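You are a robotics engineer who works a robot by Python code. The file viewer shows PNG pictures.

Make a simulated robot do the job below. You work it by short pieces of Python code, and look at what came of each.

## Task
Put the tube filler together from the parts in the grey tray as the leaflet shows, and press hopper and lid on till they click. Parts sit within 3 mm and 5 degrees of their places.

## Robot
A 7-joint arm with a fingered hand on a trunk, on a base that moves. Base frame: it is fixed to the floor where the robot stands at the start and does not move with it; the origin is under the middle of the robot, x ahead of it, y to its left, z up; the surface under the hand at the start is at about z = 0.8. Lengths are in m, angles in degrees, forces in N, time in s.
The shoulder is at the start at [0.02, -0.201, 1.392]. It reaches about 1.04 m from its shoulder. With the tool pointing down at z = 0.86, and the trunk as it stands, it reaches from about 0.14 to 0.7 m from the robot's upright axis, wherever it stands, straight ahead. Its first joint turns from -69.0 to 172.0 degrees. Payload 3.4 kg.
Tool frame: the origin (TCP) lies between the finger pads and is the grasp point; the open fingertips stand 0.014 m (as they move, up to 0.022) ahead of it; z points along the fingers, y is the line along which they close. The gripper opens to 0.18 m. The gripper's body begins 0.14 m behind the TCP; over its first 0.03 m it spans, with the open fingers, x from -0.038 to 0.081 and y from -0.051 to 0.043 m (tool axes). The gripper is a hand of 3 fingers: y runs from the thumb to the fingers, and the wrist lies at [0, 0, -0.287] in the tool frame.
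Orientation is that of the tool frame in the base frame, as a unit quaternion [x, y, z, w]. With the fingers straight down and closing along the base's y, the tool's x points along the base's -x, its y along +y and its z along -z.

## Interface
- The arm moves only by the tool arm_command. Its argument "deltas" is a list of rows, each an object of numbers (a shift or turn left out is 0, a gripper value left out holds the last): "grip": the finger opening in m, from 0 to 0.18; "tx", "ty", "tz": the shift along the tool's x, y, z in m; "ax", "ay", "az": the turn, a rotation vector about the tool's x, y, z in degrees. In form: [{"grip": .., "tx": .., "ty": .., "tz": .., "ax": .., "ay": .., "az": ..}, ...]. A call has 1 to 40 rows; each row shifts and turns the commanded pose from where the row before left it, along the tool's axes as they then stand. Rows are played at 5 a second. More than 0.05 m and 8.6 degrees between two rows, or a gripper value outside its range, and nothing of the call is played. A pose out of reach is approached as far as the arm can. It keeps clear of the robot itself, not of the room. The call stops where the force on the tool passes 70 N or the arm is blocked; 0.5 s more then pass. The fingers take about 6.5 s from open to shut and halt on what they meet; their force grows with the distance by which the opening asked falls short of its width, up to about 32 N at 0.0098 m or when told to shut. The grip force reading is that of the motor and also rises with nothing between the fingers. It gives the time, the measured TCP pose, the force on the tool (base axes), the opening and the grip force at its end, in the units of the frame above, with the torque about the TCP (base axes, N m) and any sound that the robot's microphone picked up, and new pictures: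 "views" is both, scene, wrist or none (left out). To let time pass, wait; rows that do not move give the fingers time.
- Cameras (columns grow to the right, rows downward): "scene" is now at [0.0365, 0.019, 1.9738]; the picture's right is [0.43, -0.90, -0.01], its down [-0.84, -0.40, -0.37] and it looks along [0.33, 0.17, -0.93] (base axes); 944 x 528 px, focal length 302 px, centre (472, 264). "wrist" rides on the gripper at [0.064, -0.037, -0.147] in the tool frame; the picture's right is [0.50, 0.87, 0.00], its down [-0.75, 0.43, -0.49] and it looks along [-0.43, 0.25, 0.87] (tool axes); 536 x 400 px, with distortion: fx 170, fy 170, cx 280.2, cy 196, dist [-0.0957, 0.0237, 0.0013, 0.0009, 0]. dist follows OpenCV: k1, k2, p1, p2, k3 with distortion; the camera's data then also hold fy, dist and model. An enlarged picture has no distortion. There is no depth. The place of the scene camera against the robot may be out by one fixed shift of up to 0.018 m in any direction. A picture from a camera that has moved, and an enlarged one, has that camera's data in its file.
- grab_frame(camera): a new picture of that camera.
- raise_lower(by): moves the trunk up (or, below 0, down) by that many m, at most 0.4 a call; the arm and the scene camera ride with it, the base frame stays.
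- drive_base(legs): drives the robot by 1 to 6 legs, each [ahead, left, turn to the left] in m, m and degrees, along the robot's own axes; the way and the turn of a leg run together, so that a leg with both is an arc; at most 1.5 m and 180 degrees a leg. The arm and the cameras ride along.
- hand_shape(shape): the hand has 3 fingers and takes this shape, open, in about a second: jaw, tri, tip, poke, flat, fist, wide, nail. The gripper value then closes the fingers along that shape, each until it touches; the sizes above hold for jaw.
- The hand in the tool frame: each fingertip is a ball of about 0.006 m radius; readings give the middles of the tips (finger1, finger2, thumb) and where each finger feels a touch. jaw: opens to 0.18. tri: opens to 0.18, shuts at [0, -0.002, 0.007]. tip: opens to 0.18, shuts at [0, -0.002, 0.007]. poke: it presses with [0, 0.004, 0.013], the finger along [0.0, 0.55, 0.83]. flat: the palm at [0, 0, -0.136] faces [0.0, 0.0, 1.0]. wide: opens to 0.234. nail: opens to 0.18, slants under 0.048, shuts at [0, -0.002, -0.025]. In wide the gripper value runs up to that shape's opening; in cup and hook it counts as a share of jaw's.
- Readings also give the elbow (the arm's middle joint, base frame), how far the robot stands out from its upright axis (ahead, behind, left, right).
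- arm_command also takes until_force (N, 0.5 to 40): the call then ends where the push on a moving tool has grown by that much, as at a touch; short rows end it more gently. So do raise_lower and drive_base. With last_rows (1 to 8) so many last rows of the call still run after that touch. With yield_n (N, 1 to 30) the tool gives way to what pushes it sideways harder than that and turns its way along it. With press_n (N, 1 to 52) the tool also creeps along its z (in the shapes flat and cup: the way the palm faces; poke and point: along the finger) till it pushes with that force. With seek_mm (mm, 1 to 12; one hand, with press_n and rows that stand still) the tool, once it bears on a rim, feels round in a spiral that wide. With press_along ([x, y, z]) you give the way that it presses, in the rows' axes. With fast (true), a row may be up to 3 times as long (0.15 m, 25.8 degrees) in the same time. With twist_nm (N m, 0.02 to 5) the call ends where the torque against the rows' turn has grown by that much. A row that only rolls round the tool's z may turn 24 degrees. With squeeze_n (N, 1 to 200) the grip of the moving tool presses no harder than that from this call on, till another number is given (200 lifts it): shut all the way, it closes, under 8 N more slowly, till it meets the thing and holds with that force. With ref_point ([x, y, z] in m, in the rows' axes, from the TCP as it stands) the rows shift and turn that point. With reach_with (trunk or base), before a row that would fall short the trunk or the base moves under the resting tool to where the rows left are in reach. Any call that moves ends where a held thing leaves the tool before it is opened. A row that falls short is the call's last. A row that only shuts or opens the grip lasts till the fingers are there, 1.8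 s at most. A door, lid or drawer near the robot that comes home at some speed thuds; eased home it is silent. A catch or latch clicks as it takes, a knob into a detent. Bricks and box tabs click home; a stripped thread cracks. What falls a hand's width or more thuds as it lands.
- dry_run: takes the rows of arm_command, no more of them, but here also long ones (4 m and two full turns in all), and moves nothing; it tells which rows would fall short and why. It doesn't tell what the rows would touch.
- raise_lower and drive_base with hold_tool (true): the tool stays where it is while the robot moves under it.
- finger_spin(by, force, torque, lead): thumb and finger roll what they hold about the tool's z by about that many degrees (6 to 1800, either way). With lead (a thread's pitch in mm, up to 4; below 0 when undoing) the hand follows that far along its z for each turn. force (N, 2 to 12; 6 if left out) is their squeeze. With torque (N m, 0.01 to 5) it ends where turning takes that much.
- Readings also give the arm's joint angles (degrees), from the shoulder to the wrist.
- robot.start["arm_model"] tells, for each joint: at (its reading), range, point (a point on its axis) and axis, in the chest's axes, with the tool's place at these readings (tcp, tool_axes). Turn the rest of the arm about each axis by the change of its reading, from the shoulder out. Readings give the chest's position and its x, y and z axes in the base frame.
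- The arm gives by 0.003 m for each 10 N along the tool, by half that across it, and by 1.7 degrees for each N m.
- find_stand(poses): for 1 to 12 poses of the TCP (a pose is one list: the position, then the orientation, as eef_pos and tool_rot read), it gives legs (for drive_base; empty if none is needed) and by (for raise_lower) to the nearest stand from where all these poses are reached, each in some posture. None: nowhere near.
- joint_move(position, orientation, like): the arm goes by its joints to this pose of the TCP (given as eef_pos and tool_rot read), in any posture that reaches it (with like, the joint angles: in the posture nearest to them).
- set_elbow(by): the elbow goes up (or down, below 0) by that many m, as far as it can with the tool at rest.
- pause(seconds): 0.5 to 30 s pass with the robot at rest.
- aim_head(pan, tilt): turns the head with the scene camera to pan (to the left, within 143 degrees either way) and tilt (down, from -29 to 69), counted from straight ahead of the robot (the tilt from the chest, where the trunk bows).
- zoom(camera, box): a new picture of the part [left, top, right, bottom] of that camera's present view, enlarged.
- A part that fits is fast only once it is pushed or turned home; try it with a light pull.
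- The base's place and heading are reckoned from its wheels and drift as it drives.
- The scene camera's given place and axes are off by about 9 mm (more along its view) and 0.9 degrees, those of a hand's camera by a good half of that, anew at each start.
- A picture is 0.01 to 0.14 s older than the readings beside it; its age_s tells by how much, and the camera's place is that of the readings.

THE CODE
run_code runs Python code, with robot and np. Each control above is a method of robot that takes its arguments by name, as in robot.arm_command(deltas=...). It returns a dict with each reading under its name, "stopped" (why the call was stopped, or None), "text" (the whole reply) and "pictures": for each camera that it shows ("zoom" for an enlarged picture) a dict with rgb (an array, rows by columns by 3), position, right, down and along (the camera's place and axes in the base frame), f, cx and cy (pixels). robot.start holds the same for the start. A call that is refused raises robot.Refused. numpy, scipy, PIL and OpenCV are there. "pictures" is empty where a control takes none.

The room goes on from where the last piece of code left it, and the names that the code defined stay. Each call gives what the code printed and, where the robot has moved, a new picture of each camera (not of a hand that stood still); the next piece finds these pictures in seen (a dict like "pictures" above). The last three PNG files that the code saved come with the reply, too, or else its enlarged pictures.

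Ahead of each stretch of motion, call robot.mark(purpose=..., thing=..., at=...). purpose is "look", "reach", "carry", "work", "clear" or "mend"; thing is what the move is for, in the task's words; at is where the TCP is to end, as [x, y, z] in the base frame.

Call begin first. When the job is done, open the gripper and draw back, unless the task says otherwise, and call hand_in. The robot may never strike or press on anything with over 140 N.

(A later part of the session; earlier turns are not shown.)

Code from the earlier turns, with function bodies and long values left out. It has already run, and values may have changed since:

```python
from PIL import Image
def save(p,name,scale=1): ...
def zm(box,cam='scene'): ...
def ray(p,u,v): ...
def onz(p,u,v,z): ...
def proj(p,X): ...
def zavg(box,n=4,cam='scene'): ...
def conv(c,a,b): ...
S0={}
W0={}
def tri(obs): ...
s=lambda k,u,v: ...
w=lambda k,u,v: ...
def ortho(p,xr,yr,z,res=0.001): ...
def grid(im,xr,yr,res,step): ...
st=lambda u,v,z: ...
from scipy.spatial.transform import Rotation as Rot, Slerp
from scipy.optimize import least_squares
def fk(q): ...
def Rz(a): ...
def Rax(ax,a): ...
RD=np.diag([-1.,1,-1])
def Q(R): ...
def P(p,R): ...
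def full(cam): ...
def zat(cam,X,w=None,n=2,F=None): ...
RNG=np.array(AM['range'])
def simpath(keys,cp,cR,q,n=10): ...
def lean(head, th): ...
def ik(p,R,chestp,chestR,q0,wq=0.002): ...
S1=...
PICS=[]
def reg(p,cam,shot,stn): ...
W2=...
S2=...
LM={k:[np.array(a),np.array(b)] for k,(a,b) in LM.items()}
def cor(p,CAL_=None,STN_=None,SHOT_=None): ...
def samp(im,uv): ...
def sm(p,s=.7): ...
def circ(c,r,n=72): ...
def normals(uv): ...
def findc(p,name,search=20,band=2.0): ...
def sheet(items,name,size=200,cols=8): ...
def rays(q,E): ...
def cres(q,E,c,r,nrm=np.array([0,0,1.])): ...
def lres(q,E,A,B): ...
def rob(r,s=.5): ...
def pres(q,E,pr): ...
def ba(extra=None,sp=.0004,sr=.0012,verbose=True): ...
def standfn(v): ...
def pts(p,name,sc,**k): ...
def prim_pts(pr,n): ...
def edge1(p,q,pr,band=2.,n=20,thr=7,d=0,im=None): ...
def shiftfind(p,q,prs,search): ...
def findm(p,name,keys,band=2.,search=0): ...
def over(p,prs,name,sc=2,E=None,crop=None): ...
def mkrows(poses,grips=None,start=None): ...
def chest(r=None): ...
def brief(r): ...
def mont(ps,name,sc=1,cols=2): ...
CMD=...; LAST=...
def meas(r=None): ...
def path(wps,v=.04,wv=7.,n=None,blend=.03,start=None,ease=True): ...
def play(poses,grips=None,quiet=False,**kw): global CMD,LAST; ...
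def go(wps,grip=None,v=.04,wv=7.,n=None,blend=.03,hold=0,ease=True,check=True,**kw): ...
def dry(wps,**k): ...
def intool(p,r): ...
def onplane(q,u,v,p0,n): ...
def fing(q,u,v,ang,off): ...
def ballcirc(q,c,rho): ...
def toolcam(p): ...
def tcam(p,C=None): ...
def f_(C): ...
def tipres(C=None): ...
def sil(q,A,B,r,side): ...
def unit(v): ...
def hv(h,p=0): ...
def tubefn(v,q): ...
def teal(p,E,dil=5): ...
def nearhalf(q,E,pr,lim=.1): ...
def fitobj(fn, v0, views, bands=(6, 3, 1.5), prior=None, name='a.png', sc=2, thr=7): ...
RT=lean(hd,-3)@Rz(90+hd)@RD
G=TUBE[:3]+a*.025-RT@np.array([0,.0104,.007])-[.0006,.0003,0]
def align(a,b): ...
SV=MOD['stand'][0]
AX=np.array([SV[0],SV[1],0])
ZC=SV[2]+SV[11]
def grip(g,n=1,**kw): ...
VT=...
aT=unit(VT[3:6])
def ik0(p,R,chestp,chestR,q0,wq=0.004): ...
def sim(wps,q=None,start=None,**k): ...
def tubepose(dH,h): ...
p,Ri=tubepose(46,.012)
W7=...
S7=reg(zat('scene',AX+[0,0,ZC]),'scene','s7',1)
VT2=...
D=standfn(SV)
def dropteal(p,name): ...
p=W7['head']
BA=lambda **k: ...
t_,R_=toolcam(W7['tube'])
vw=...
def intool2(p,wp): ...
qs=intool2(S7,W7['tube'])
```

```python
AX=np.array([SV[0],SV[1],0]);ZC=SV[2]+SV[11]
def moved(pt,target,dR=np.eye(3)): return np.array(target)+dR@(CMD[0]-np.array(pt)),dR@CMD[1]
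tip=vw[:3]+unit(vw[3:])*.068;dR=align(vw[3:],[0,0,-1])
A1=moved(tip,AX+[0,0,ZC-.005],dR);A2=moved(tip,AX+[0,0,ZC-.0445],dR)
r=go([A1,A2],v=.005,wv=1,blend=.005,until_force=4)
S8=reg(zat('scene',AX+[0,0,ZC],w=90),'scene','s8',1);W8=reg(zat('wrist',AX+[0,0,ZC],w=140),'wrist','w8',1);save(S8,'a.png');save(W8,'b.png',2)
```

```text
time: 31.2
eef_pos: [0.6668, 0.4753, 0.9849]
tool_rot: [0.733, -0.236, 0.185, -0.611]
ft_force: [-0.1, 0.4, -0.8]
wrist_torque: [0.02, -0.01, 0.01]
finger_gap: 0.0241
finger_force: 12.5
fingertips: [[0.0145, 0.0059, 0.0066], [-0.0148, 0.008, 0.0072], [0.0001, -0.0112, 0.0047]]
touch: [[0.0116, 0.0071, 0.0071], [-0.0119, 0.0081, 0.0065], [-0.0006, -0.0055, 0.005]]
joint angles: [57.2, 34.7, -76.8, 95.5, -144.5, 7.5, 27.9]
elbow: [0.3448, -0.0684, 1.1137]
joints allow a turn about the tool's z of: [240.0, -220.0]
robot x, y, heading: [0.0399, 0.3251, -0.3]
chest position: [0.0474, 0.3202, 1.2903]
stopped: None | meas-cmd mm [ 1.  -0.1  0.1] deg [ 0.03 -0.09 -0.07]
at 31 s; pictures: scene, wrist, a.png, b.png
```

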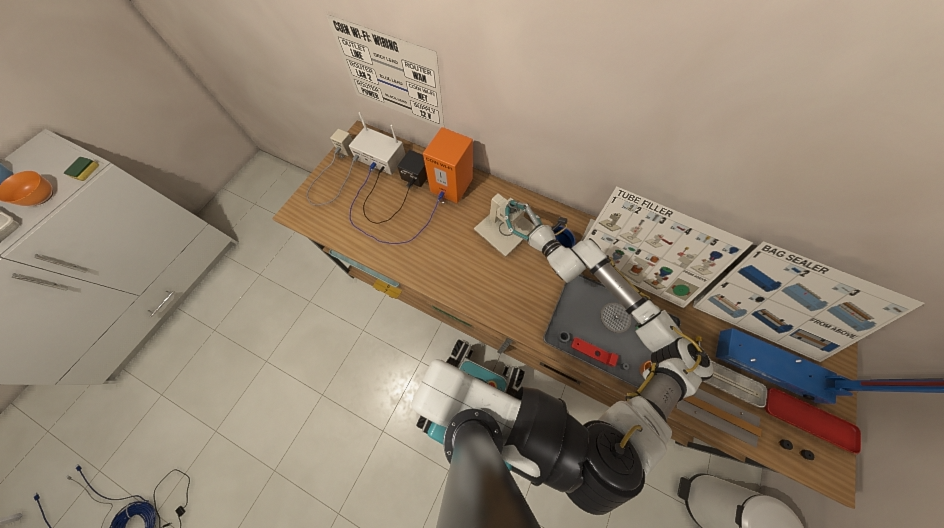

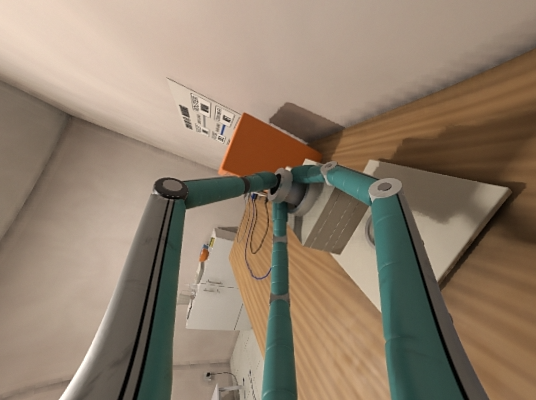

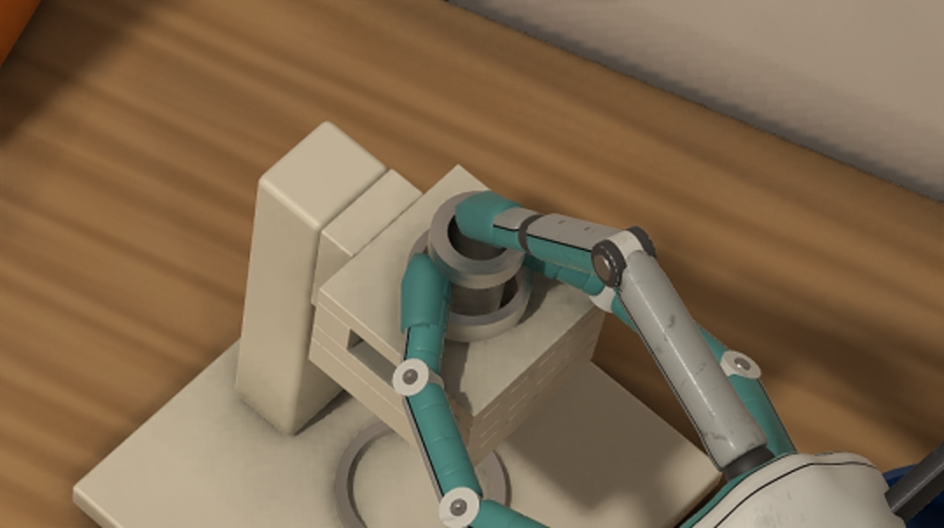

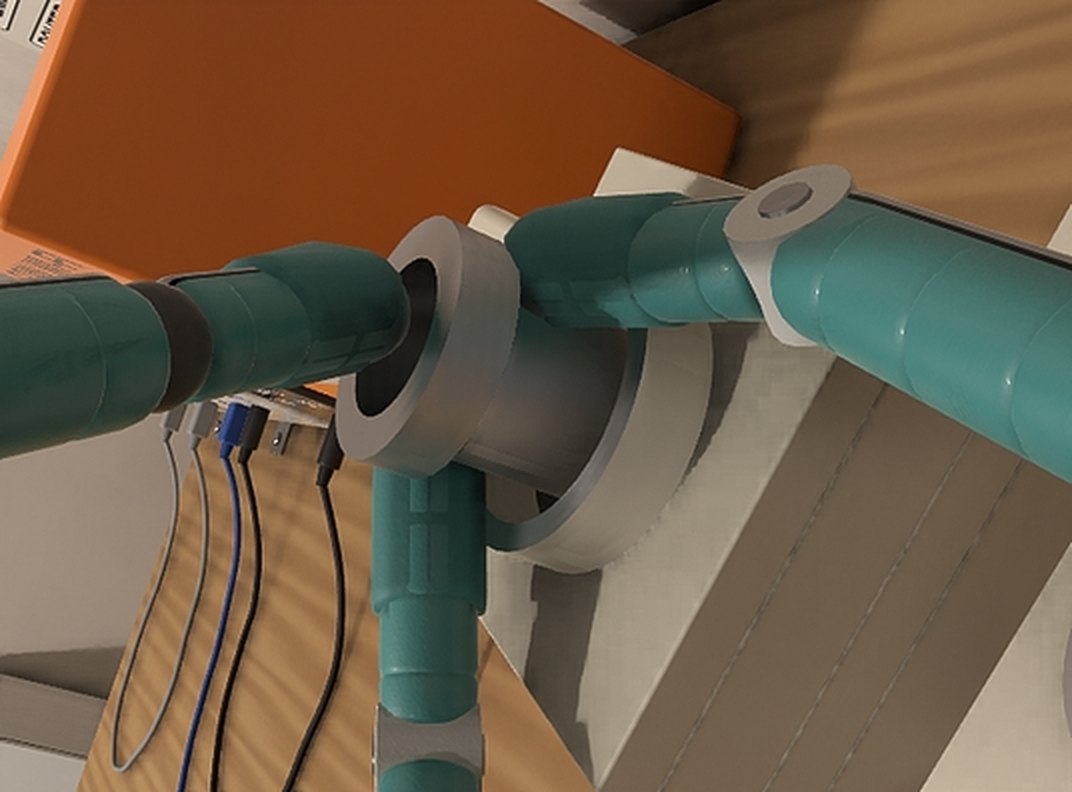

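```python
robot.mark(purpose='clear',thing='tube',at=(CMD[0]+[0,0,.007]).tolist())
r=go([(CMD[0]+[0,0,.007],CMD[1])],grip=.044,n=5,hold=1,ease=False)
S9=reg(zat('scene',AX+[0,0,ZC-.03],w=90),'scene','s9',1);W9=reg(zat('wrist',AX+[0,0,ZC-.035],w=150),'wrist','w9',1);save(S9,'a.png',1.3);save(W9,'b.png',2)
```

```text
time: 32.6
eef_pos: [0.6666, 0.4752, 0.9929]
tool_rot: [0.733, -0.236, 0.185, -0.61]
ft_force: [0.0, -0.6, -0.3]
wrist_torque: [0.0, -0.01, 0.0]
finger_gap: 0.0448
finger_force: 0.1
fingertips: [[0.0245, 0.0144, 0.007], [-0.0245, 0.015, 0.007], [-0.0001, -0.0281, 0.0068]]
joint angles: [57.9, 34.9, -76.7, 96.1, -143.9, 8.1, 27.8]
elbow: [0.3475, -0.0721, 1.1158]
joints allow a turn about the tool's z of: [240.0, -220.0]
robot x, y, heading: [0.0399, 0.3251, -0.3]
chest position: [0.0473, 0.3201, 1.2903]
stopped: None | meas-cmd mm [ 0.8 -0.2  1.1] deg [-0.06 -0.07 -0.09]
at 33 s; pictures: scene, wrist, a.png, b.png
```

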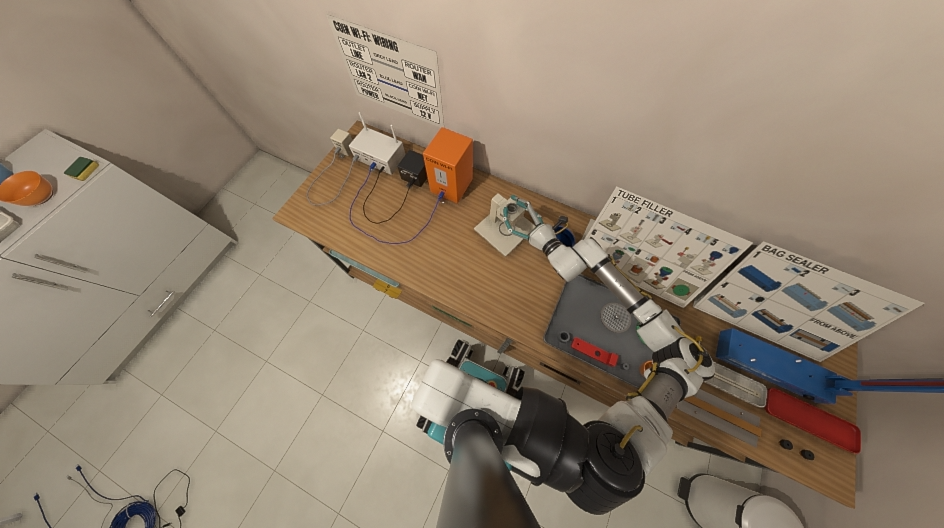

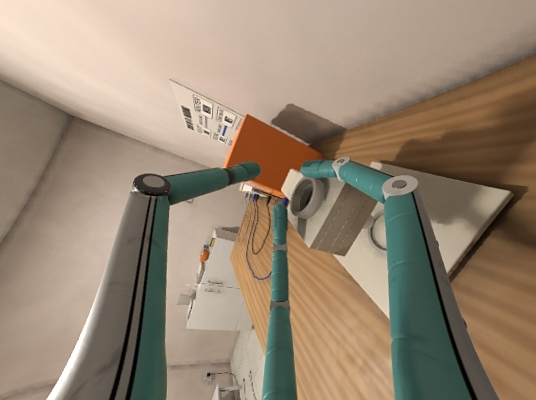

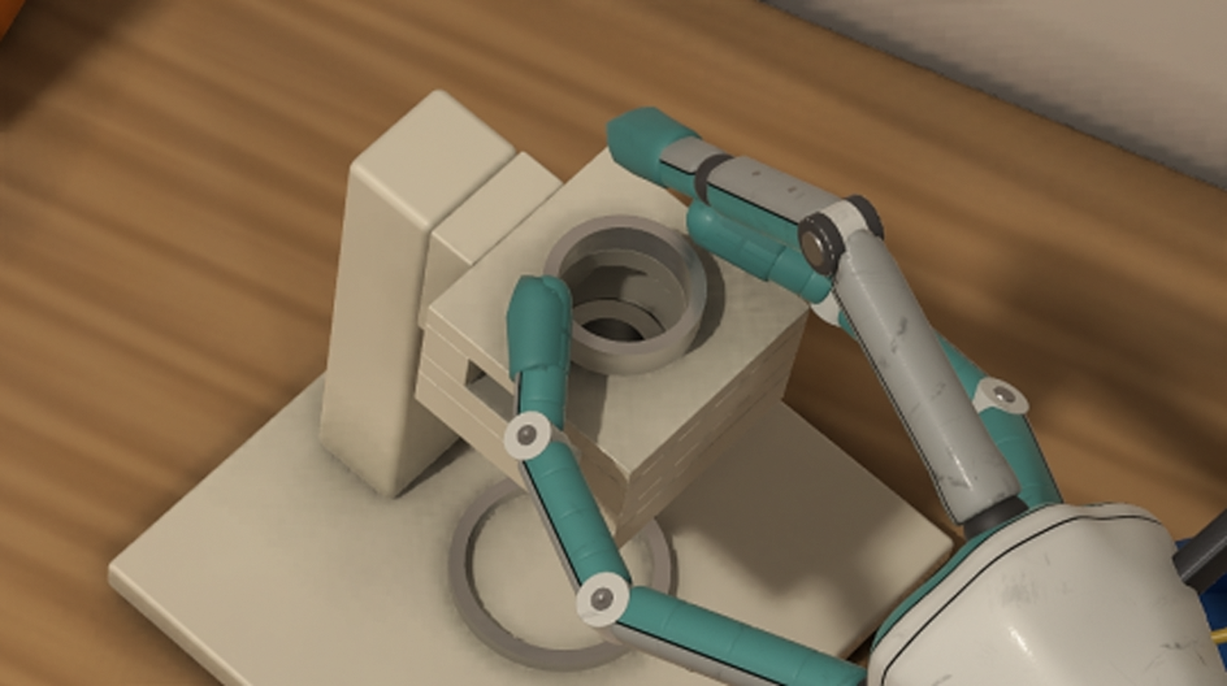

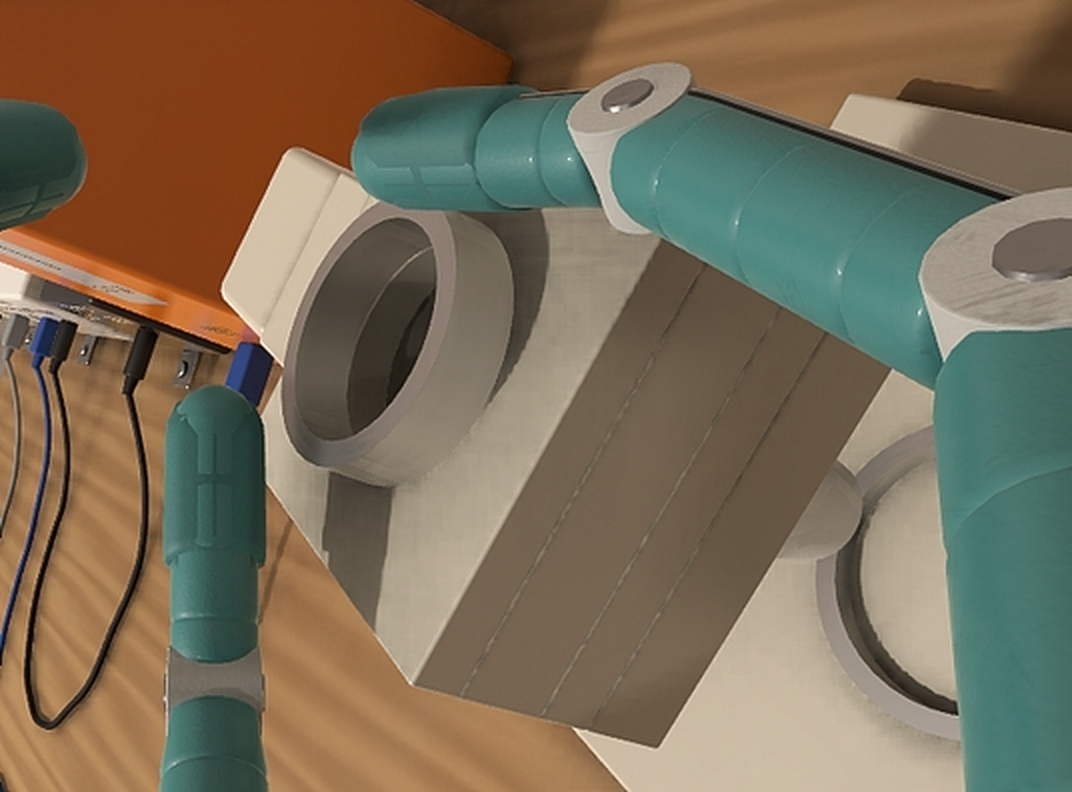

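```python
p=W9;findm(p,'stand',['ci','co','tF','vFL','bF'],search=8,band=2.5);dropteal(p,'stand')
pts(p,'stand',2,FL0=(413,685),FL1=(461,698),FL2=(545,717),FL3=(592,730),FL4=(657,748))
SV[14:]=[.1405,.030,.034]
for p in [S0['stand'],S2['stand'],W2['stand'],W9]:
    findm(p,'stand',['ri','ro'],band=2);dropteal(p,'stand');q=cor(p);D=standfn(SV);E=p['edges']['stand']
    E['ri']=E['ri'][nearhalf(q,E['ri'],D['ri'])];E['ro']=E['ro'][~nearhalf(q,E['ro'],D['ro'],-.1)]
BA()
D=standfn(SV);vt=np.r_[SV[0],SV[1],SV[2]-SV[8]+.008,0,0,-1]
i1=over(W9,list(D.values())+[tubefn(vt,cor(W9))['tip']],None,2);i2=over(S9,list(D.values())+[tubefn(vt,cor(S9))[k] for k in ('top','bore')],None,2,crop=(500,264,1300,1056));Image.fromarray(np.hstack([i1,i2])).save('a.png')
SD=dict(L=.142,w=.019,t=.012,hl=.022,H=.032)
def slideR(v): return Rot.from_rotvec(v[3:6]).as_matrix()
def slidefn(v,q=None):
    L,w_,t,hl,H=v[6:] if len(v)>6 else SD.values();R=slideR(v);T=lambda s_,y,h:v[:3]+R@np.array([s_-.057,y,h-t]);n=R[:,2];D={}
    D['big']=('c',T(.057,0,t),.01,n);D['small']=('c',T(.125,0,t),.0035,n)
    for k,sg in (('L',1),('R',-1)):
        D['t'+k]=('l',T(.026,sg*w_,t),T(L-.006,sg*w_,t));D['b'+k]=('l',T(.026,sg*w_,0),T(L-.006,sg*w_,0))
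        D['c'+k]=('l',T(L-.006,sg*w_,t),T(L,sg*(w_-.003),t-.003))
        if q is not None:
            for j in (1,-1):
                D['h%s%d'%(k,j)]=sil(q,T(.002,sg*(w_-.002),H-.002),T(hl-.002,sg*(w_-.002),H-.002),.002,j)
                D['v%s%d'%(k,j)]=sil(q,T(.002,sg*(w_-.002),.002),T(.002,sg*(w_-.002),H-.002),.002,j)
    D['end']=('l',T(L,w_-.003,t-.003),T(L,-w_+.003,t-.003))
    if q is not None:
        for j in (1,-1):
            D['E%d'%j]=sil(q,T(.002,-w_+.002,H-.002),T(.002,w_-.002,H-.002),.002,j);D['I%d'%j]=sil(q,T(hl-.002,-w_+.002,H-.002),T(hl-.002,w_-.002,H-.002),.002,j)
            D['O%d'%j]=sil(q,T(.002,-w_+.002,.002),T(.002,w_-.002,.002),.002,j)
    return D
d=LM['small'][0]-LM['big'][0];SLV=np.r_[LM['big'][0],0,0,np.arctan2(d[1],d[0])];print(SLV,np.linalg.norm(d))
mont([over(p,slidefn(SLV,cor(p)).values(),None,2) for p in (W0['a'],W2['slide'])],'b.png');over(S2['tray'],slidefn(SLV,cor(S2['tray'])).values(),'c.png',4,crop=(0,700,1600,1700))
```

```text
poor w0 stand 0.61
poor w2 stand 0.61
wrist [ 0.0005 -0.0004  0.0111  0.0022 -0.0055 -0.0021] [0.0002 0.0003 0.0004 0.0008 0.0008 0.001 ]
scene [-0.0112  0.0024  0.0073  0.0049  0.0107 -0.0002] [0.0014 0.0013 0.0015 0.0017 0.0017 0.0018]
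stn {0: array([0.0008, 0.0057, 0.0023])}
s0 [ 1.3 -0.3 -0.3  0.2 -0.3  0.2]; s1 [-0.8  0.2  0.3  0.2  0.7  0.1]; s2 [-0.6  0.3  0.2  0.2  0.5  0.1]; s3 [-0.2  0.2  0.1  0.1  0.1  0.1]; s4 [-0.3 -0.  -0.  -0.2  0.  -0.6]; s7 [ 0.3 -0.3 -0.1 -0.3 -0.4  0.3]; w0 [ 0.2 -0.1  0.2  0.6 -0.4 -0.2]; w1 [-0.9 -0.3  0.5  0.7 -0.7  0.6]; w2 [-0.5  0.2 -0.1 -1.5 -0.1  0.4]; w3 [ 0.1  0.5  0.2 -0.2 -1.  -1.4]; w7 [-0.2  0.1  0.6 -0.1  0.4  0.3]; w9 [-0.6  0.2 -0.3 -0.2  0.8  0.4]; 
tubeholder [0.3659 0.1407 0.8298] [0.0129 0.018 ] [0.0004 0.0004 0.0007]
pinholder [ 0.3619 -0.0743  0.8261] [0.0034 0.01  ] [0.0005 0.0005 0.0007]
small [0.3648 0.0867 0.8168] [0.0035] [0.0004 0.0004 0.0007]
big [0.3635 0.0188 0.8169] [0.01] [0.0005 0.0005 0.0007]
cup [ 0.3855 -0.1497  0.8381] [0.0249 0.028 ] [0.0006 0.0006 0.0007]
sieve [ 0.513  -0.007   0.8082] [0.0473 0.0534] [0.0005 0.0005 0.0008]
hopper [0.6603 0.2833 0.8997] [0.0548 0.0579] [0.0004 0.0005 0.0006]
tube [0.3501 0.2819 0.8677] [0.0104 0.016 ] [0.0004 0.0005 0.0007]
stand [ 0.6685  0.4784  0.9561 -0.3327  0.035   0.0348  0.0074  0.0208  0.0309  0.0445  0.0195  0.0105  0.0171  0.021   0.1369  0.0319  0.0321] [0.0005 0.0007 0.0006 0.0015]
[0.3635 0.0188 0.8169 0.     0.     1.5522] 0.06794572067785505
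at 33 s; pictures: a.png, c.png
```

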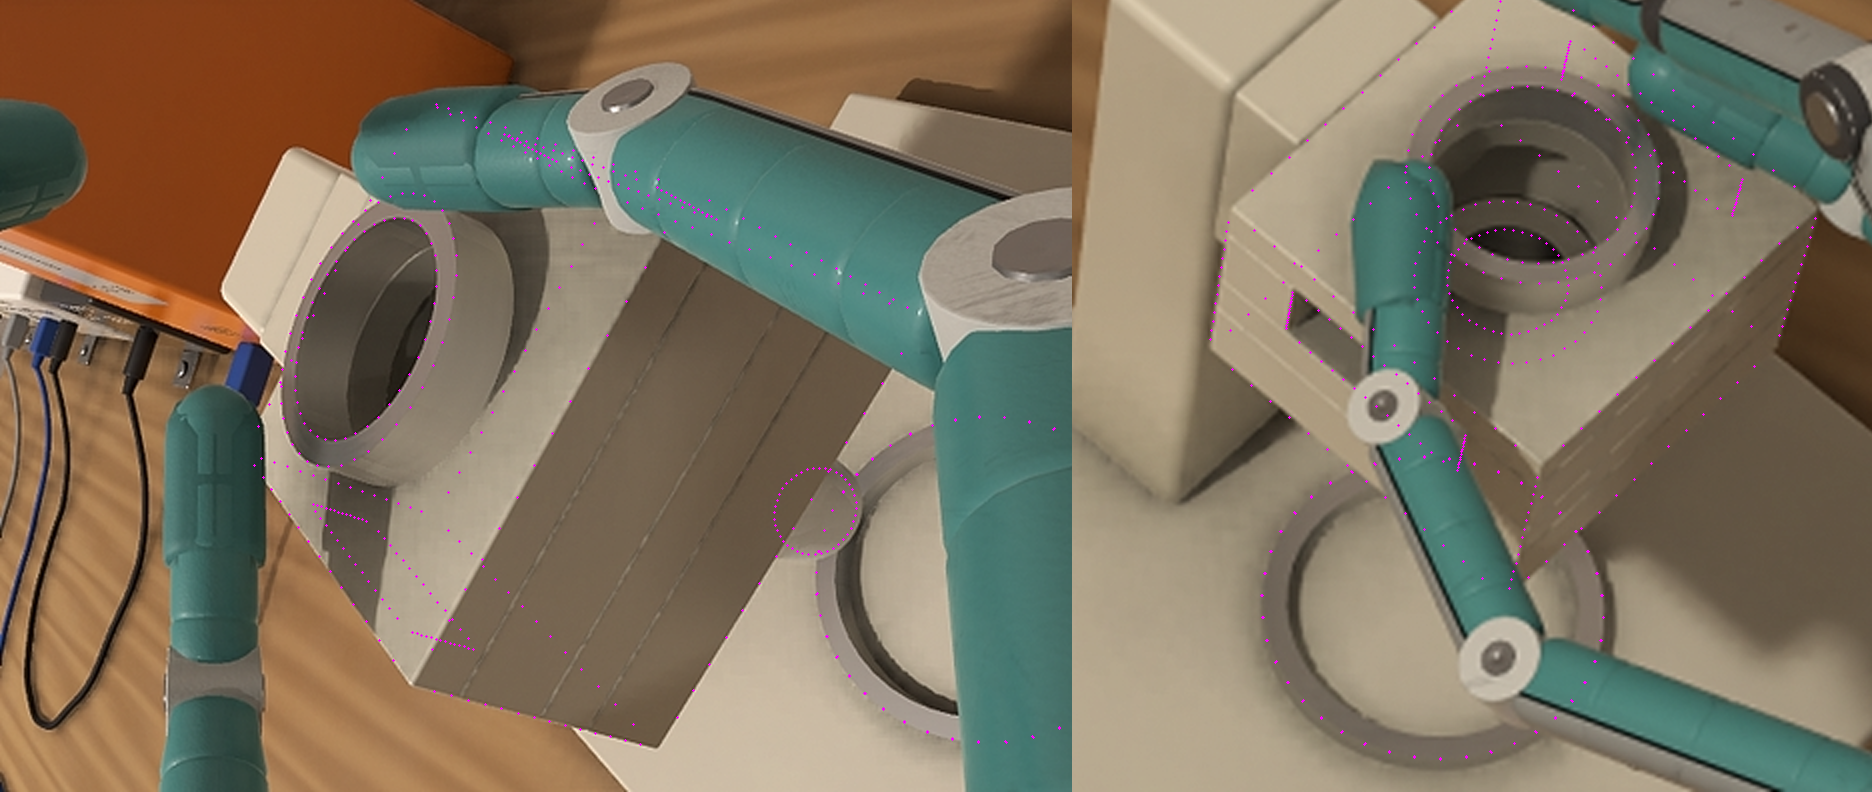

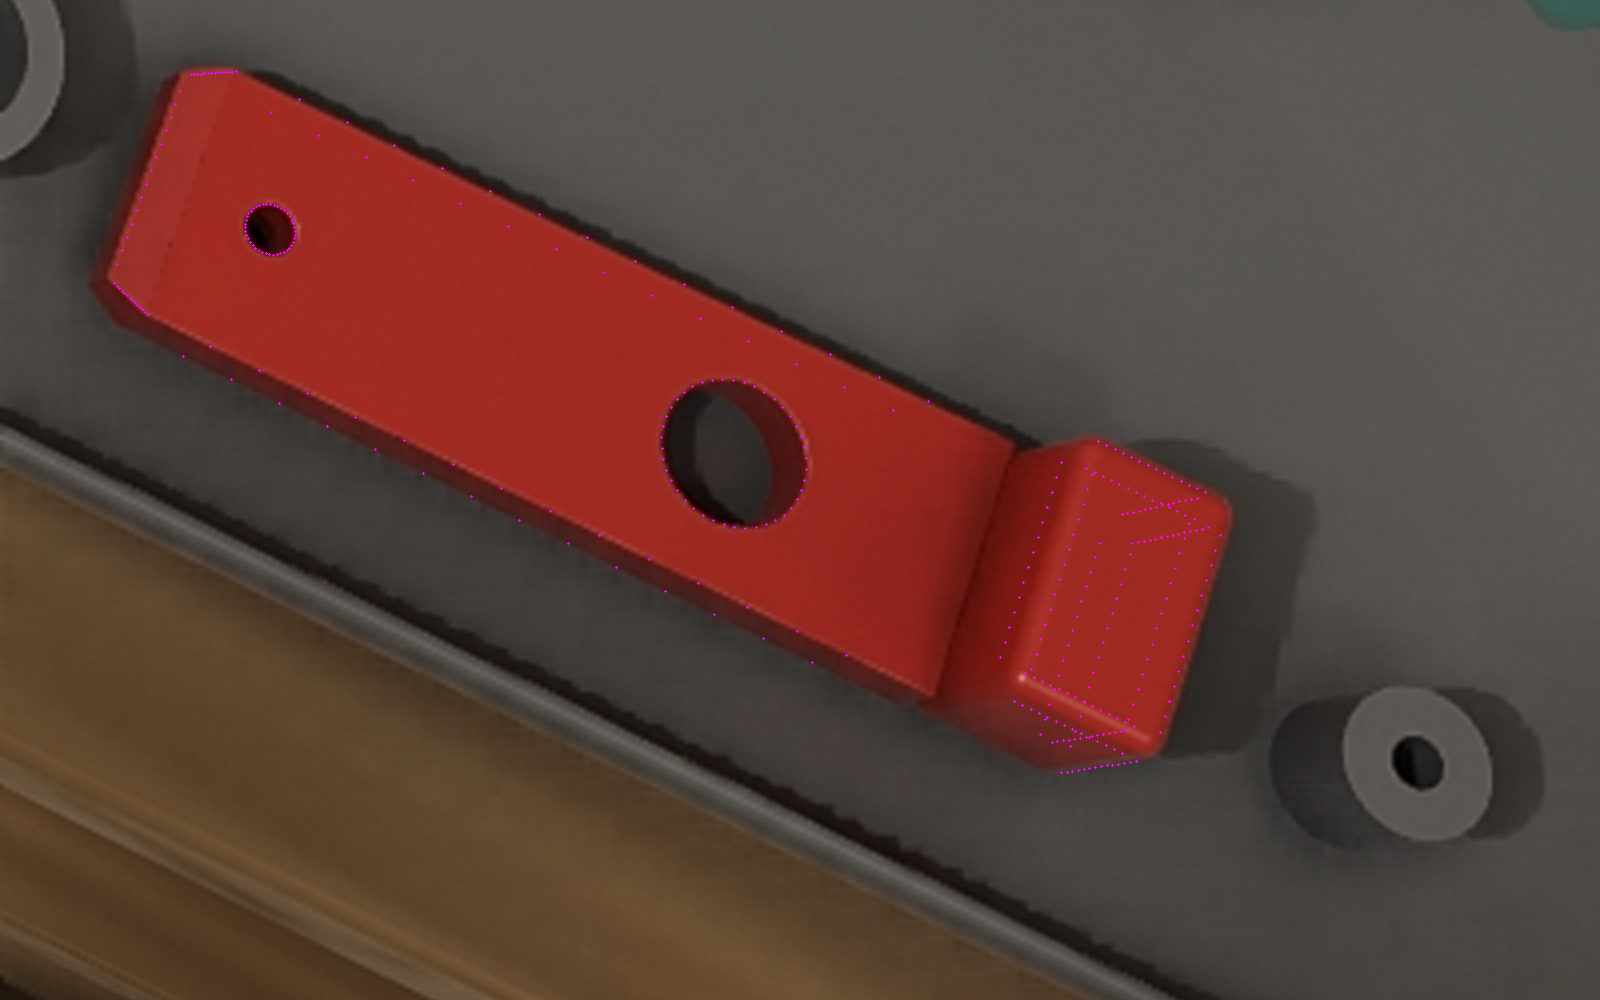

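```python
for p in PICS:
    for k in ('ri','ro'): p['edges'].get('stand',{}).pop(k,None)
BA(verbose=False);print(SV)
S0['poster'].update(cam='scene',shot='s0',stn=0);S1['poster'].update(cam='scene',shot='s1',stn=1)
print('wall',tri([(cor(S0['poster']),843/1.5,275/1.5),(cor(S1['poster']),652,293)]),onz(cor(S2['stand']),1400/2,228/2,.80),onz(cor(S2['stand']),1000/2,68/2,.80))
v=fitobj(slidefn,np.r_[SLV,list(SD.values())],[(cor(S2['tray']),['big','small','tL','tR','bL','E1','E-1']),(cor(W0['a']),['big','small','tL','tR','O1','O-1','vL1','vL-1','vR1','vR-1']),(cor(W2['slide']),['big','small','tL','tR','E1','E-1']),(cor(S0['slide']),['big','small','tL','tR','bL','E1','E-1'])],bands=(2.5,1.5),name='a.png',prior=[.01]*3+[.002,.002,.01]+[.002]*5)
Image.open('a.png').resize((1350,1170)).save('a.png')
def slidept(v,s_,y,h): return v[:3]+slideR(v)@np.array([s_-.057,y,h-.012])
def standpt(x,y,z): return np.array(SV[:3])+Rz(np.degrees(SV[3]))@np.array([x,y,z])
def slidetarget(tipX): # slide pose with its tip at stand X
    return np.r_[standpt(tipX+.085,0,-(SV[6]+SV[7])/2+.006),0,0,SV[3]+np.pi]
hs=np.degrees(SLV[5]);RS=lean(hs+180,34)@Rz(hs-90)@RD;GS=slidept(SLV,.017,0,.020)-RS@np.array([0,.0127,.007]);print(GS)
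def slidetool(vt,rel): Rt=slideR(vt)@slideR(rel).T;return vt[:3]-Rt@rel[:3],Rt
REL=np.r_[RS.T@(SLV[:3]-GS),Rot.from_matrix(RS.T@slideR(SLV)).as_rotvec()]
pre=slidetool(slidetarget(.042),REL);fin=slidetool(slidetarget(-.073),REL);print(pre[0],fin[0])
wp=[(CMD[0]+[0,0,.035]-CMD[1][:,2]*.03,CMD[1]),(GS+[.03,.04,.13],RS),(GS+[0,.01,.05],RS)]
wp2=[(GS,RS),(GS+[0,0,.08],RS),(np.array([.62,.25,1.06]),Rz(40)@RS),(pre[0]+[0,0,.06],pre[1]),pre,fin]
q=sim(wp);sim(wp2[:-1],q,start=wp[-1]);dry(wp);dry(wp+wp2)
```

```text
poor w0 stand 0.6
poor w2 stand 0.59
[ 0.6685  0.4781  0.9562 -0.3336  0.035   0.0347  0.0074  0.0208  0.0309  0.0444  0.0195  0.0105  0.0171  0.021   0.1369  0.0319  0.0321]
wall (array([0.9019, 0.8649, 1.2495]), [0.0003, 0.0003]) [0.8885 0.296  0.8   ] [0.8905 0.4444 0.8   ]
fit [0.3634 0.0187 0.817  0.0008 0.     1.5532 0.142  0.0189 0.0123 0.022  0.0345] sd [0.     0.     0.0001 0.0018 0.0017 0.0007 0.002  0.     0.0003 0.002  0.0004] med 0.18
[ 0.3627 -0.0278  0.8378]
[0.8326 0.4212 0.969 ] [0.7239 0.4589 0.969 ]
[  81.   59. -105.  126. -119.  107.  161.] travel [211. 153. 265.  67.  88. 128. 268.] maxstep 143 err 0.1906 elbow [ 0.29 -0.19  1.24]
[  88.   -9.  -93.   34. -121.   71.   68.] travel [ 34.  72.  20. 101.  26.  54.  94.] maxstep 6 err 0.0000 elbow [0.44 0.22 1.27]
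would fall short: row 9, 10, 11, 12, 13, 14, 15, 16, 17, 18, 19, 20, 21, 22, 23, 24, 25 (row 9: the arm would meet the robot's body; short by 0.01 m and 3.0 degrees; another posture of the arm reaches the last pose; with reach_with the robot looks for a place from which the rows are in reach)
would fall short: row 5, 6, 7, 8, 9, 10, 11, 12, 13, 14, 15, 16, 17, 18, 19, 20, 21, 22, 23, 24, 25, 26, 27 (row 5: the arm would meet the robot's body; short by 0.01 m and 3.0 degrees; another posture of the arm reaches the last pose; with reach_with the robot looks for a place from which the rows are in reach)
at 33 s; pictures: scene, wrist, a.png
```

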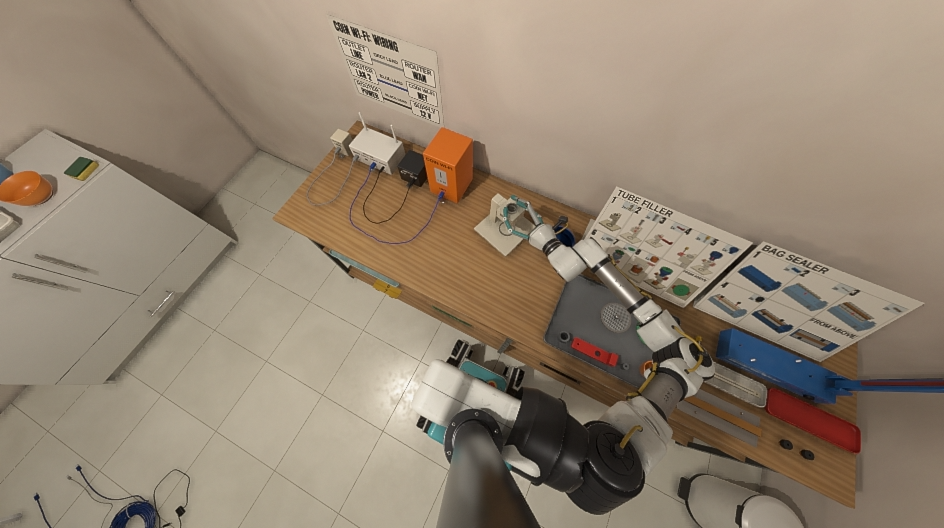

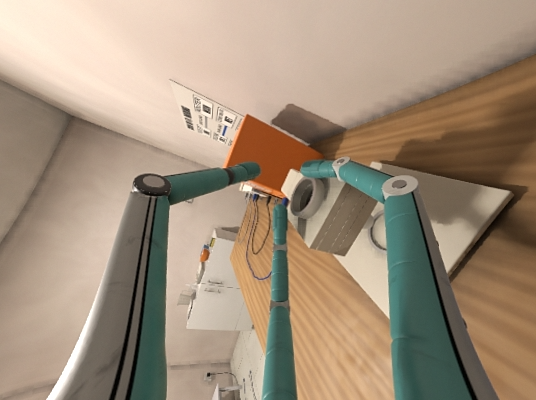

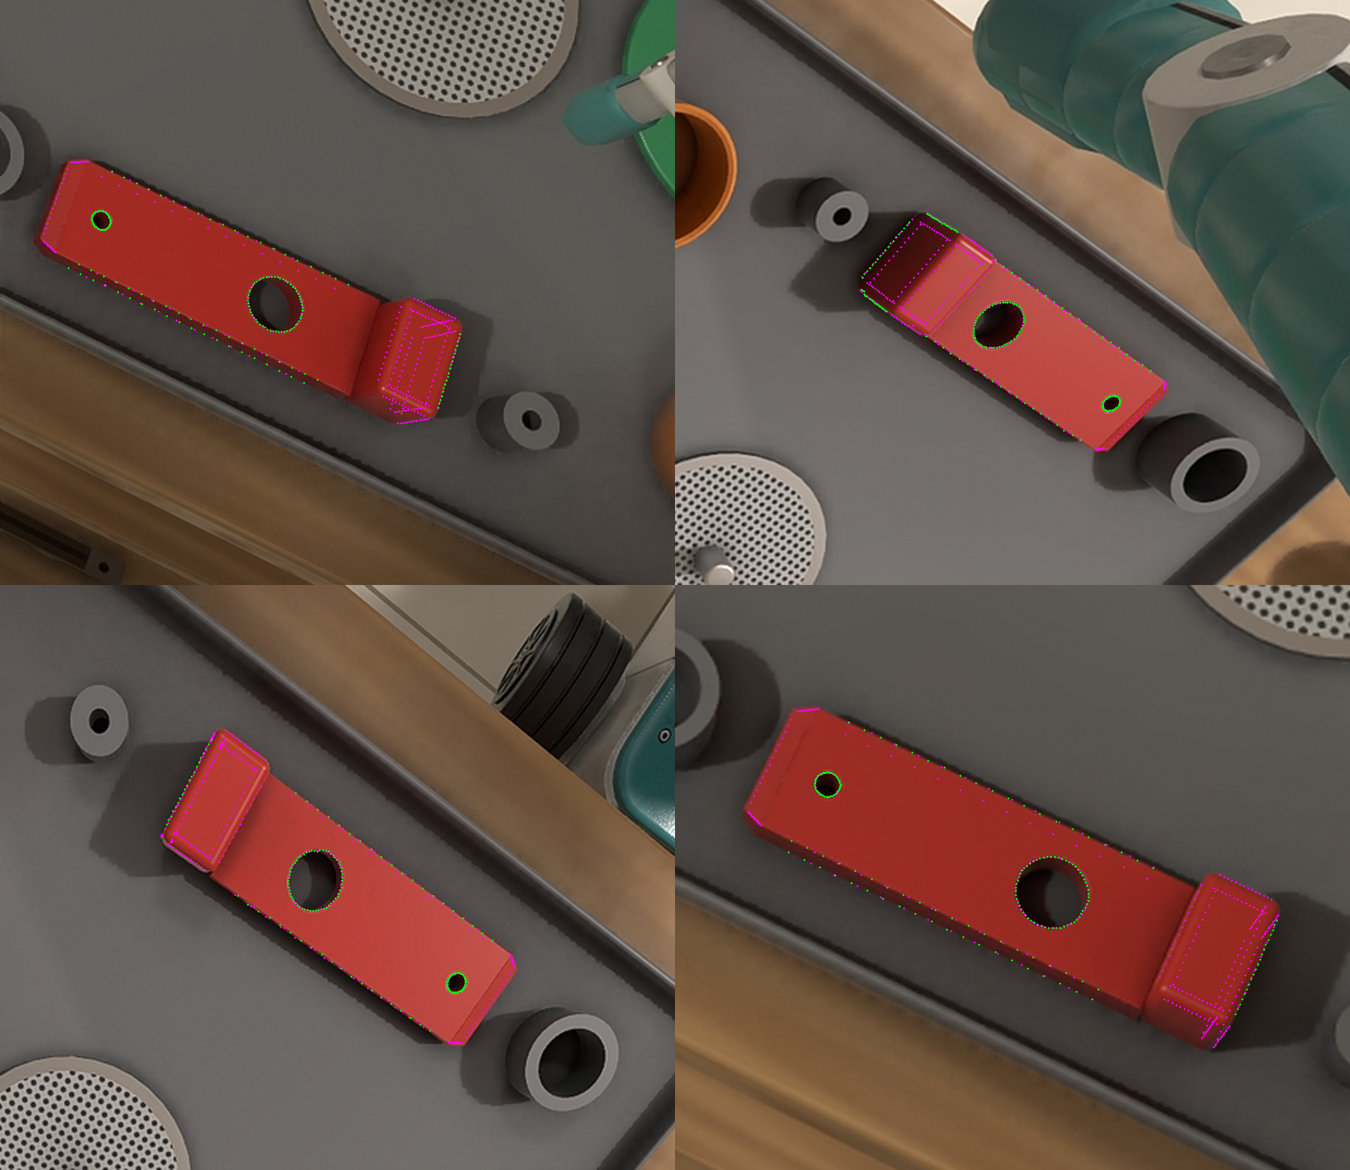

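```python
SD=dict(L=.142,w=.019,t=.012,hl=.022,H=.034);SLV=np.r_[v[:3],0,0,v[5]]
hs=np.degrees(SLV[5]);Rv=lean(hs+180,34)@Rz(hs-90)@RD;RS=Rv@Rz(-120);GS=slidept(SLV,.017,0,.0205)-Rv@np.array([0,.0127,.007]);print(GS)
REL=np.r_[RS.T@(SLV[:3]-GS),Rot.from_matrix(RS.T@slideR(SLV)).as_rotvec()]
pre=slidetool(slidetarget(.042),REL);fin=slidetool(slidetarget(-.073),REL)
def mid(R0,R1,t): return Slerp([0,1],Rot.from_matrix([R0,R1]))(t).as_matrix()
for t,pm in ((.45,[.56,.30,1.02]),(.55,[.56,.30,1.02]),(.6,[.54,.25,1.0])):
    wp=[(CMD[0]+[-.005,-.01,.035],mid(CMD[1],RS,.06)),(np.array(pm),mid(CMD[1],RS,t)),(GS+[.02,.03,.10],RS),(GS+[0,.01,.05],RS)]
    wp2=[(GS,RS),(GS+[0,0,.08],RS),(np.array([.62,.25,1.06]),Rz(40)@RS),(pre[0]+[0,0,.06],pre[1]),pre,fin]
    q=sim(wp);sim(wp2[:-1],q,start=wp[-1]);dry(wp);dry(wp+wp2)
```

```text
[ 0.3626 -0.0279  0.8384]
[  76.   60.  -99.  126. -121.  109.   40.] travel [ 32.  25.  26.  33.  40. 109.  12.] maxstep 6 err 0.0000 elbow [ 0.28 -0.19  1.23]
[  87.   -9.  -90.   34. -124.   72.  -52.] travel [ 35.  73.  17. 101.  26.  57.  93.] maxstep 6 err 0.0000 elbow [0.44 0.22 1.26]
every row is in reach
every row is in reach
[  77.   59. -100.  126. -121.  109.   40.] travel [ 34.  30.  27.  31.  42. 109.  14.] maxstep 6 err 0.0000 elbow [ 0.28 -0.19  1.23]
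[  87.   -9.  -90.   34. -124.   72.  -52.] travel [ 34.  73.  18. 101.  26.  57.  93.] maxstep 6 err 0.0000 elbow [0.44 0.22 1.26]
every row is in reach
every row is in reach
[  76.   59. -100.  126. -121.  109.   40.] travel [ 33.  27.  26.  30.  40. 109.  13.] maxstep 6 err 0.0000 elbow [ 0.28 -0.19  1.23]
[  87.   -9.  -90.   34. -124.   72.  -52.] travel [ 34.  73.  18. 101.  26.  57.  93.] maxstep 6 err 0.0000 elbow [0.44 0.22 1.26]
every row is in reach
every row is in reach
at 33 s; pictures: scene, wrist
```

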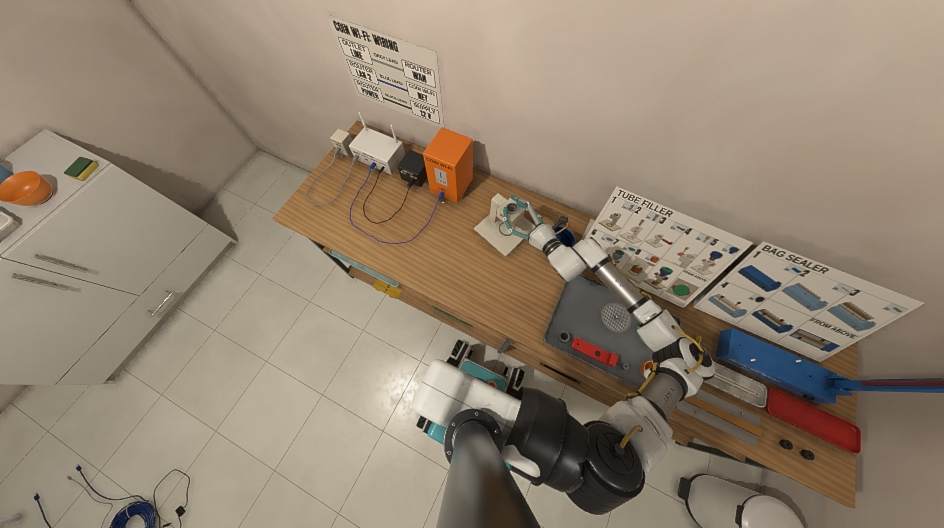

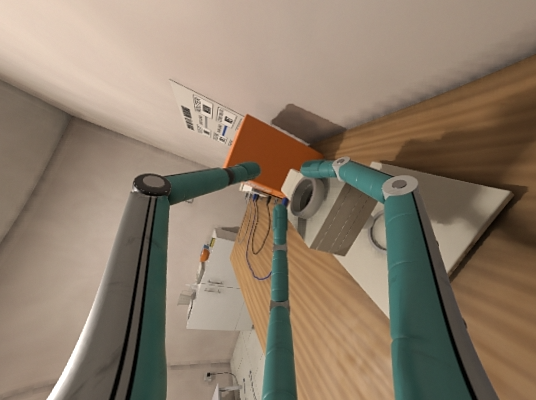

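```python
robot.mark(purpose='reach',thing='slide',at=GS.tolist())
wp=[(CMD[0]+[-.005,-.01,.035],mid(CMD[1],RS,.06)),(np.array([.55,.28,1.02]),mid(CMD[1],RS,.5)),(GS+[.02,.03,.10],mid(CMD[1],RS,.96)),(GS+[0,.008,.045],RS)]
ps=path(wp,v=.04,wv=7);r=play(ps,[None]*4+[.06]*(len(ps)-4))
WA=reg(zat('wrist',slidept(SLV,.06,0,.012),w=200),'wrist','wa',1);print(toolcam(WA)[0]-CMD[0])
print(findc(WA,'big'),findc(WA,'small',search=10))
v=fitobj(slidefn,SLV,[(cor(WA),['big','small','tL','tR','bR','E1','E-1'])],bands=(6,3,1.5),prior=[.01]*3+[.003,.003,.02])
```

```text
time: 37.2
eef_pos: [0.3634, -0.0201, 0.8841]
tool_rot: [0.824, -0.486, 0.142, 0.255]
ft_force: [-0.1, -0.1, 0.0]
wrist_torque: [-0.02, -0.02, -0.01]
finger_gap: 0.0605
finger_force: 0.0
fingertips: [[0.0313, 0.018, 0.0066], [-0.0316, 0.0178, 0.007], [0.0003, -0.0363, 0.0068]]
joint angles: [81.0, 57.5, -105.8, 125.7, -118.9, 106.7, 42.6]
elbow: [0.2915, -0.1832, 1.2457]
joints allow a turn about the tool's z of: [130.0, -220.0]
robot x, y, heading: [0.0398, 0.3251, -0.3]
chest position: [0.0472, 0.3203, 1.2917]
stopped: None | meas-cmd mm [ 0.8 -0.2  0.7] deg [ 0.07  0.2  -0.12]
[0.0005 0.0015 0.0012]
[-2.  2.] [-3.  3.]
fit [ 0.3637  0.02    0.8182 -0.0005 -0.0008  1.5524] sd [0.0001 0.0001 0.0003 0.0029 0.0029 0.002 ] med 0.26
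at 37 s; pictures: scene, wrist, a.png
```

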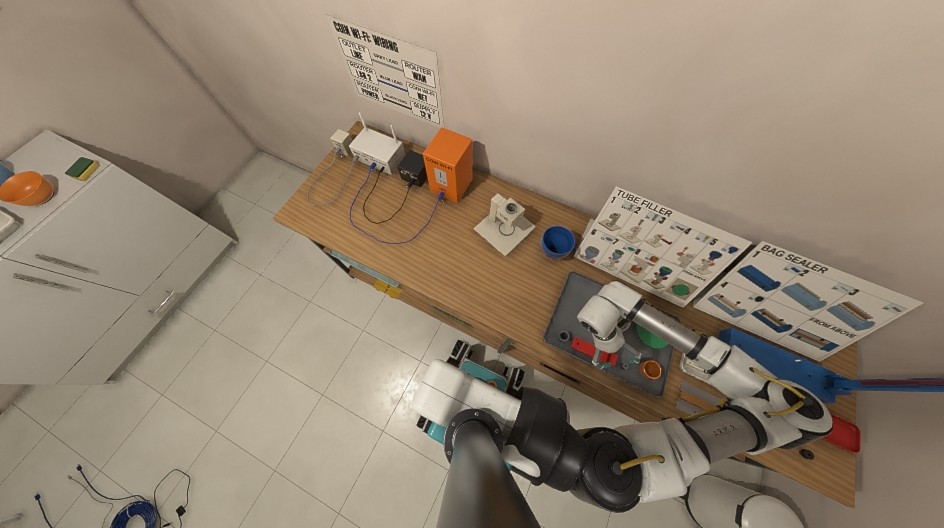

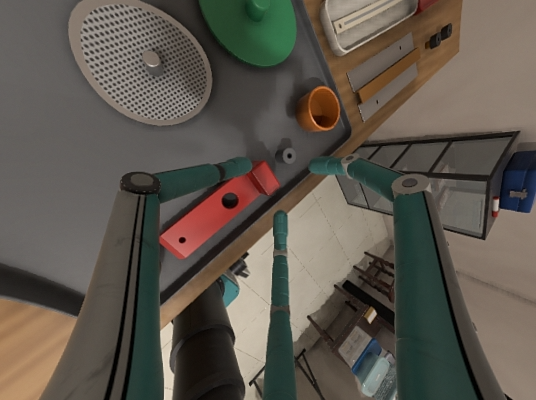

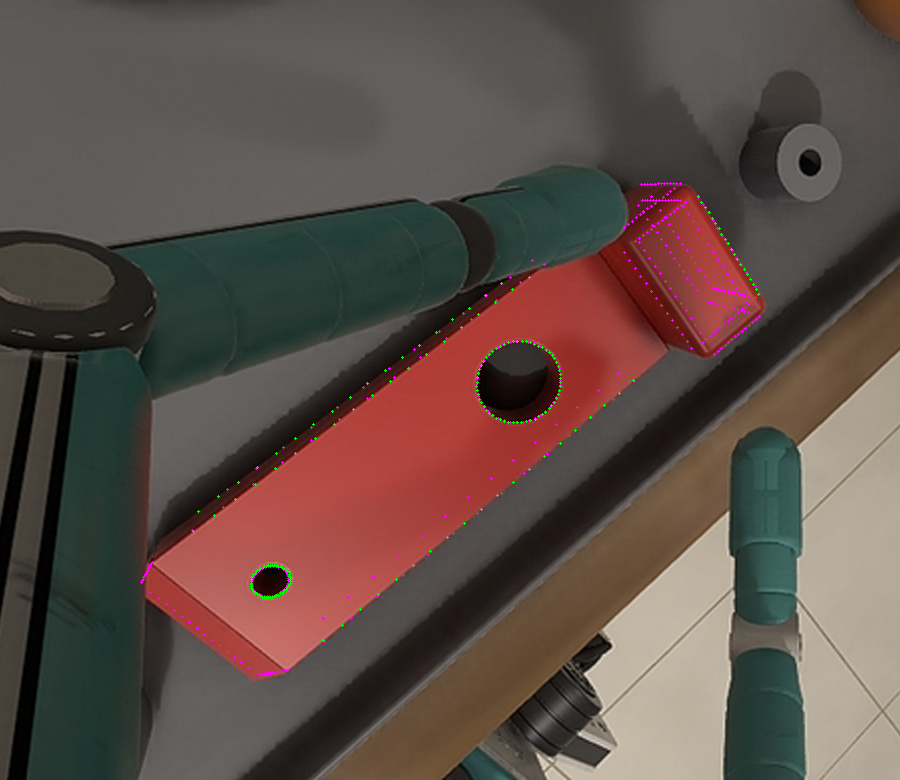

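```python
WAx={k:reg(zat('wrist',X,w=wd),'wrist','wa',1) for k,X,wd in [('sieve',[.513,-.007,.81],190),('lid',[.51,-.135,.81],150),('cup',[.38,-.125,.83],130)]}
SA=reg(zat('scene',[.65,.39,.9]),'scene','sa',1)
r=go([(GS,RS)],grip=.052,v=.012,quiet=True);print(r['ft_force'],r['stopped'])
r=grip(0,3,squeeze_n=24)
WB=zat('wrist',slidept(SLV,.055,0,.015),w=250)
REL1=fitobj(slidefn,REL,[(tcam(WB),['big','small','tL','tR','bR','E1','E-1'])],bands=(12,6,3,1.5),prior=[.01]*3+[.05]*3);print(REL)
t_,R_=CMD;print(t_+R_@REL1[:3]-SLV[:3],Rot.from_matrix(slideR(SLV).T@R_@slideR(REL1)).as_rotvec(degrees=True))
```

```text
[-0.2, 0.5, -0.3] None
time: 41.6
eef_pos: [0.3623, -0.0287, 0.8384]
tool_rot: [0.825, -0.484, 0.143, 0.254]
ft_force: [0.0, 0.8, 0.8]
mean force: [0.06, -0.05, 0.02]
wrist_torque: [-0.03, -0.01, 0.04]
finger_gap: 0.0092
finger_force: 0.1
fingertips: [[-0.0094, -0.0064, 0.003], [-0.0048, 0.0074, 0.0045], [-0.0005, -0.014, 0.0062]]
joint angles: [76.7, 57.0, -107.7, 122.0, -123.8, 102.4, 42.3]
elbow: [0.2892, -0.1822, 1.2249]
joints allow a turn about the tool's z of: [140.0, -220.0]
robot x, y, heading: [0.0399, 0.3251, -0.3]
chest position: [0.047, 0.3201, 1.2917]
stopped in row 3: the held thing left the tool; the commanded pose is now the measured one
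stopped: stopped in row 3: the held thing left the tool; the commanded pose is now the measured one | meas-cmd mm [0. 0. 0.] deg [0.11 0.12 0.17]
fit [-0.042  -0.019  -0.0051 -0.7384  2.4594  0.2086] sd [0.0006 0.0002 0.0008 0.0086 0.0221 0.0195] med 0.29
[-0.0438 -0.0253 -0.0083 -0.6628  2.4737  0.2026]
[-0.0049 -0.0065 -0.    ] [-1.2795  0.3273 -3.0346]
at 42 s; pictures: scene, wrist, a.png
```

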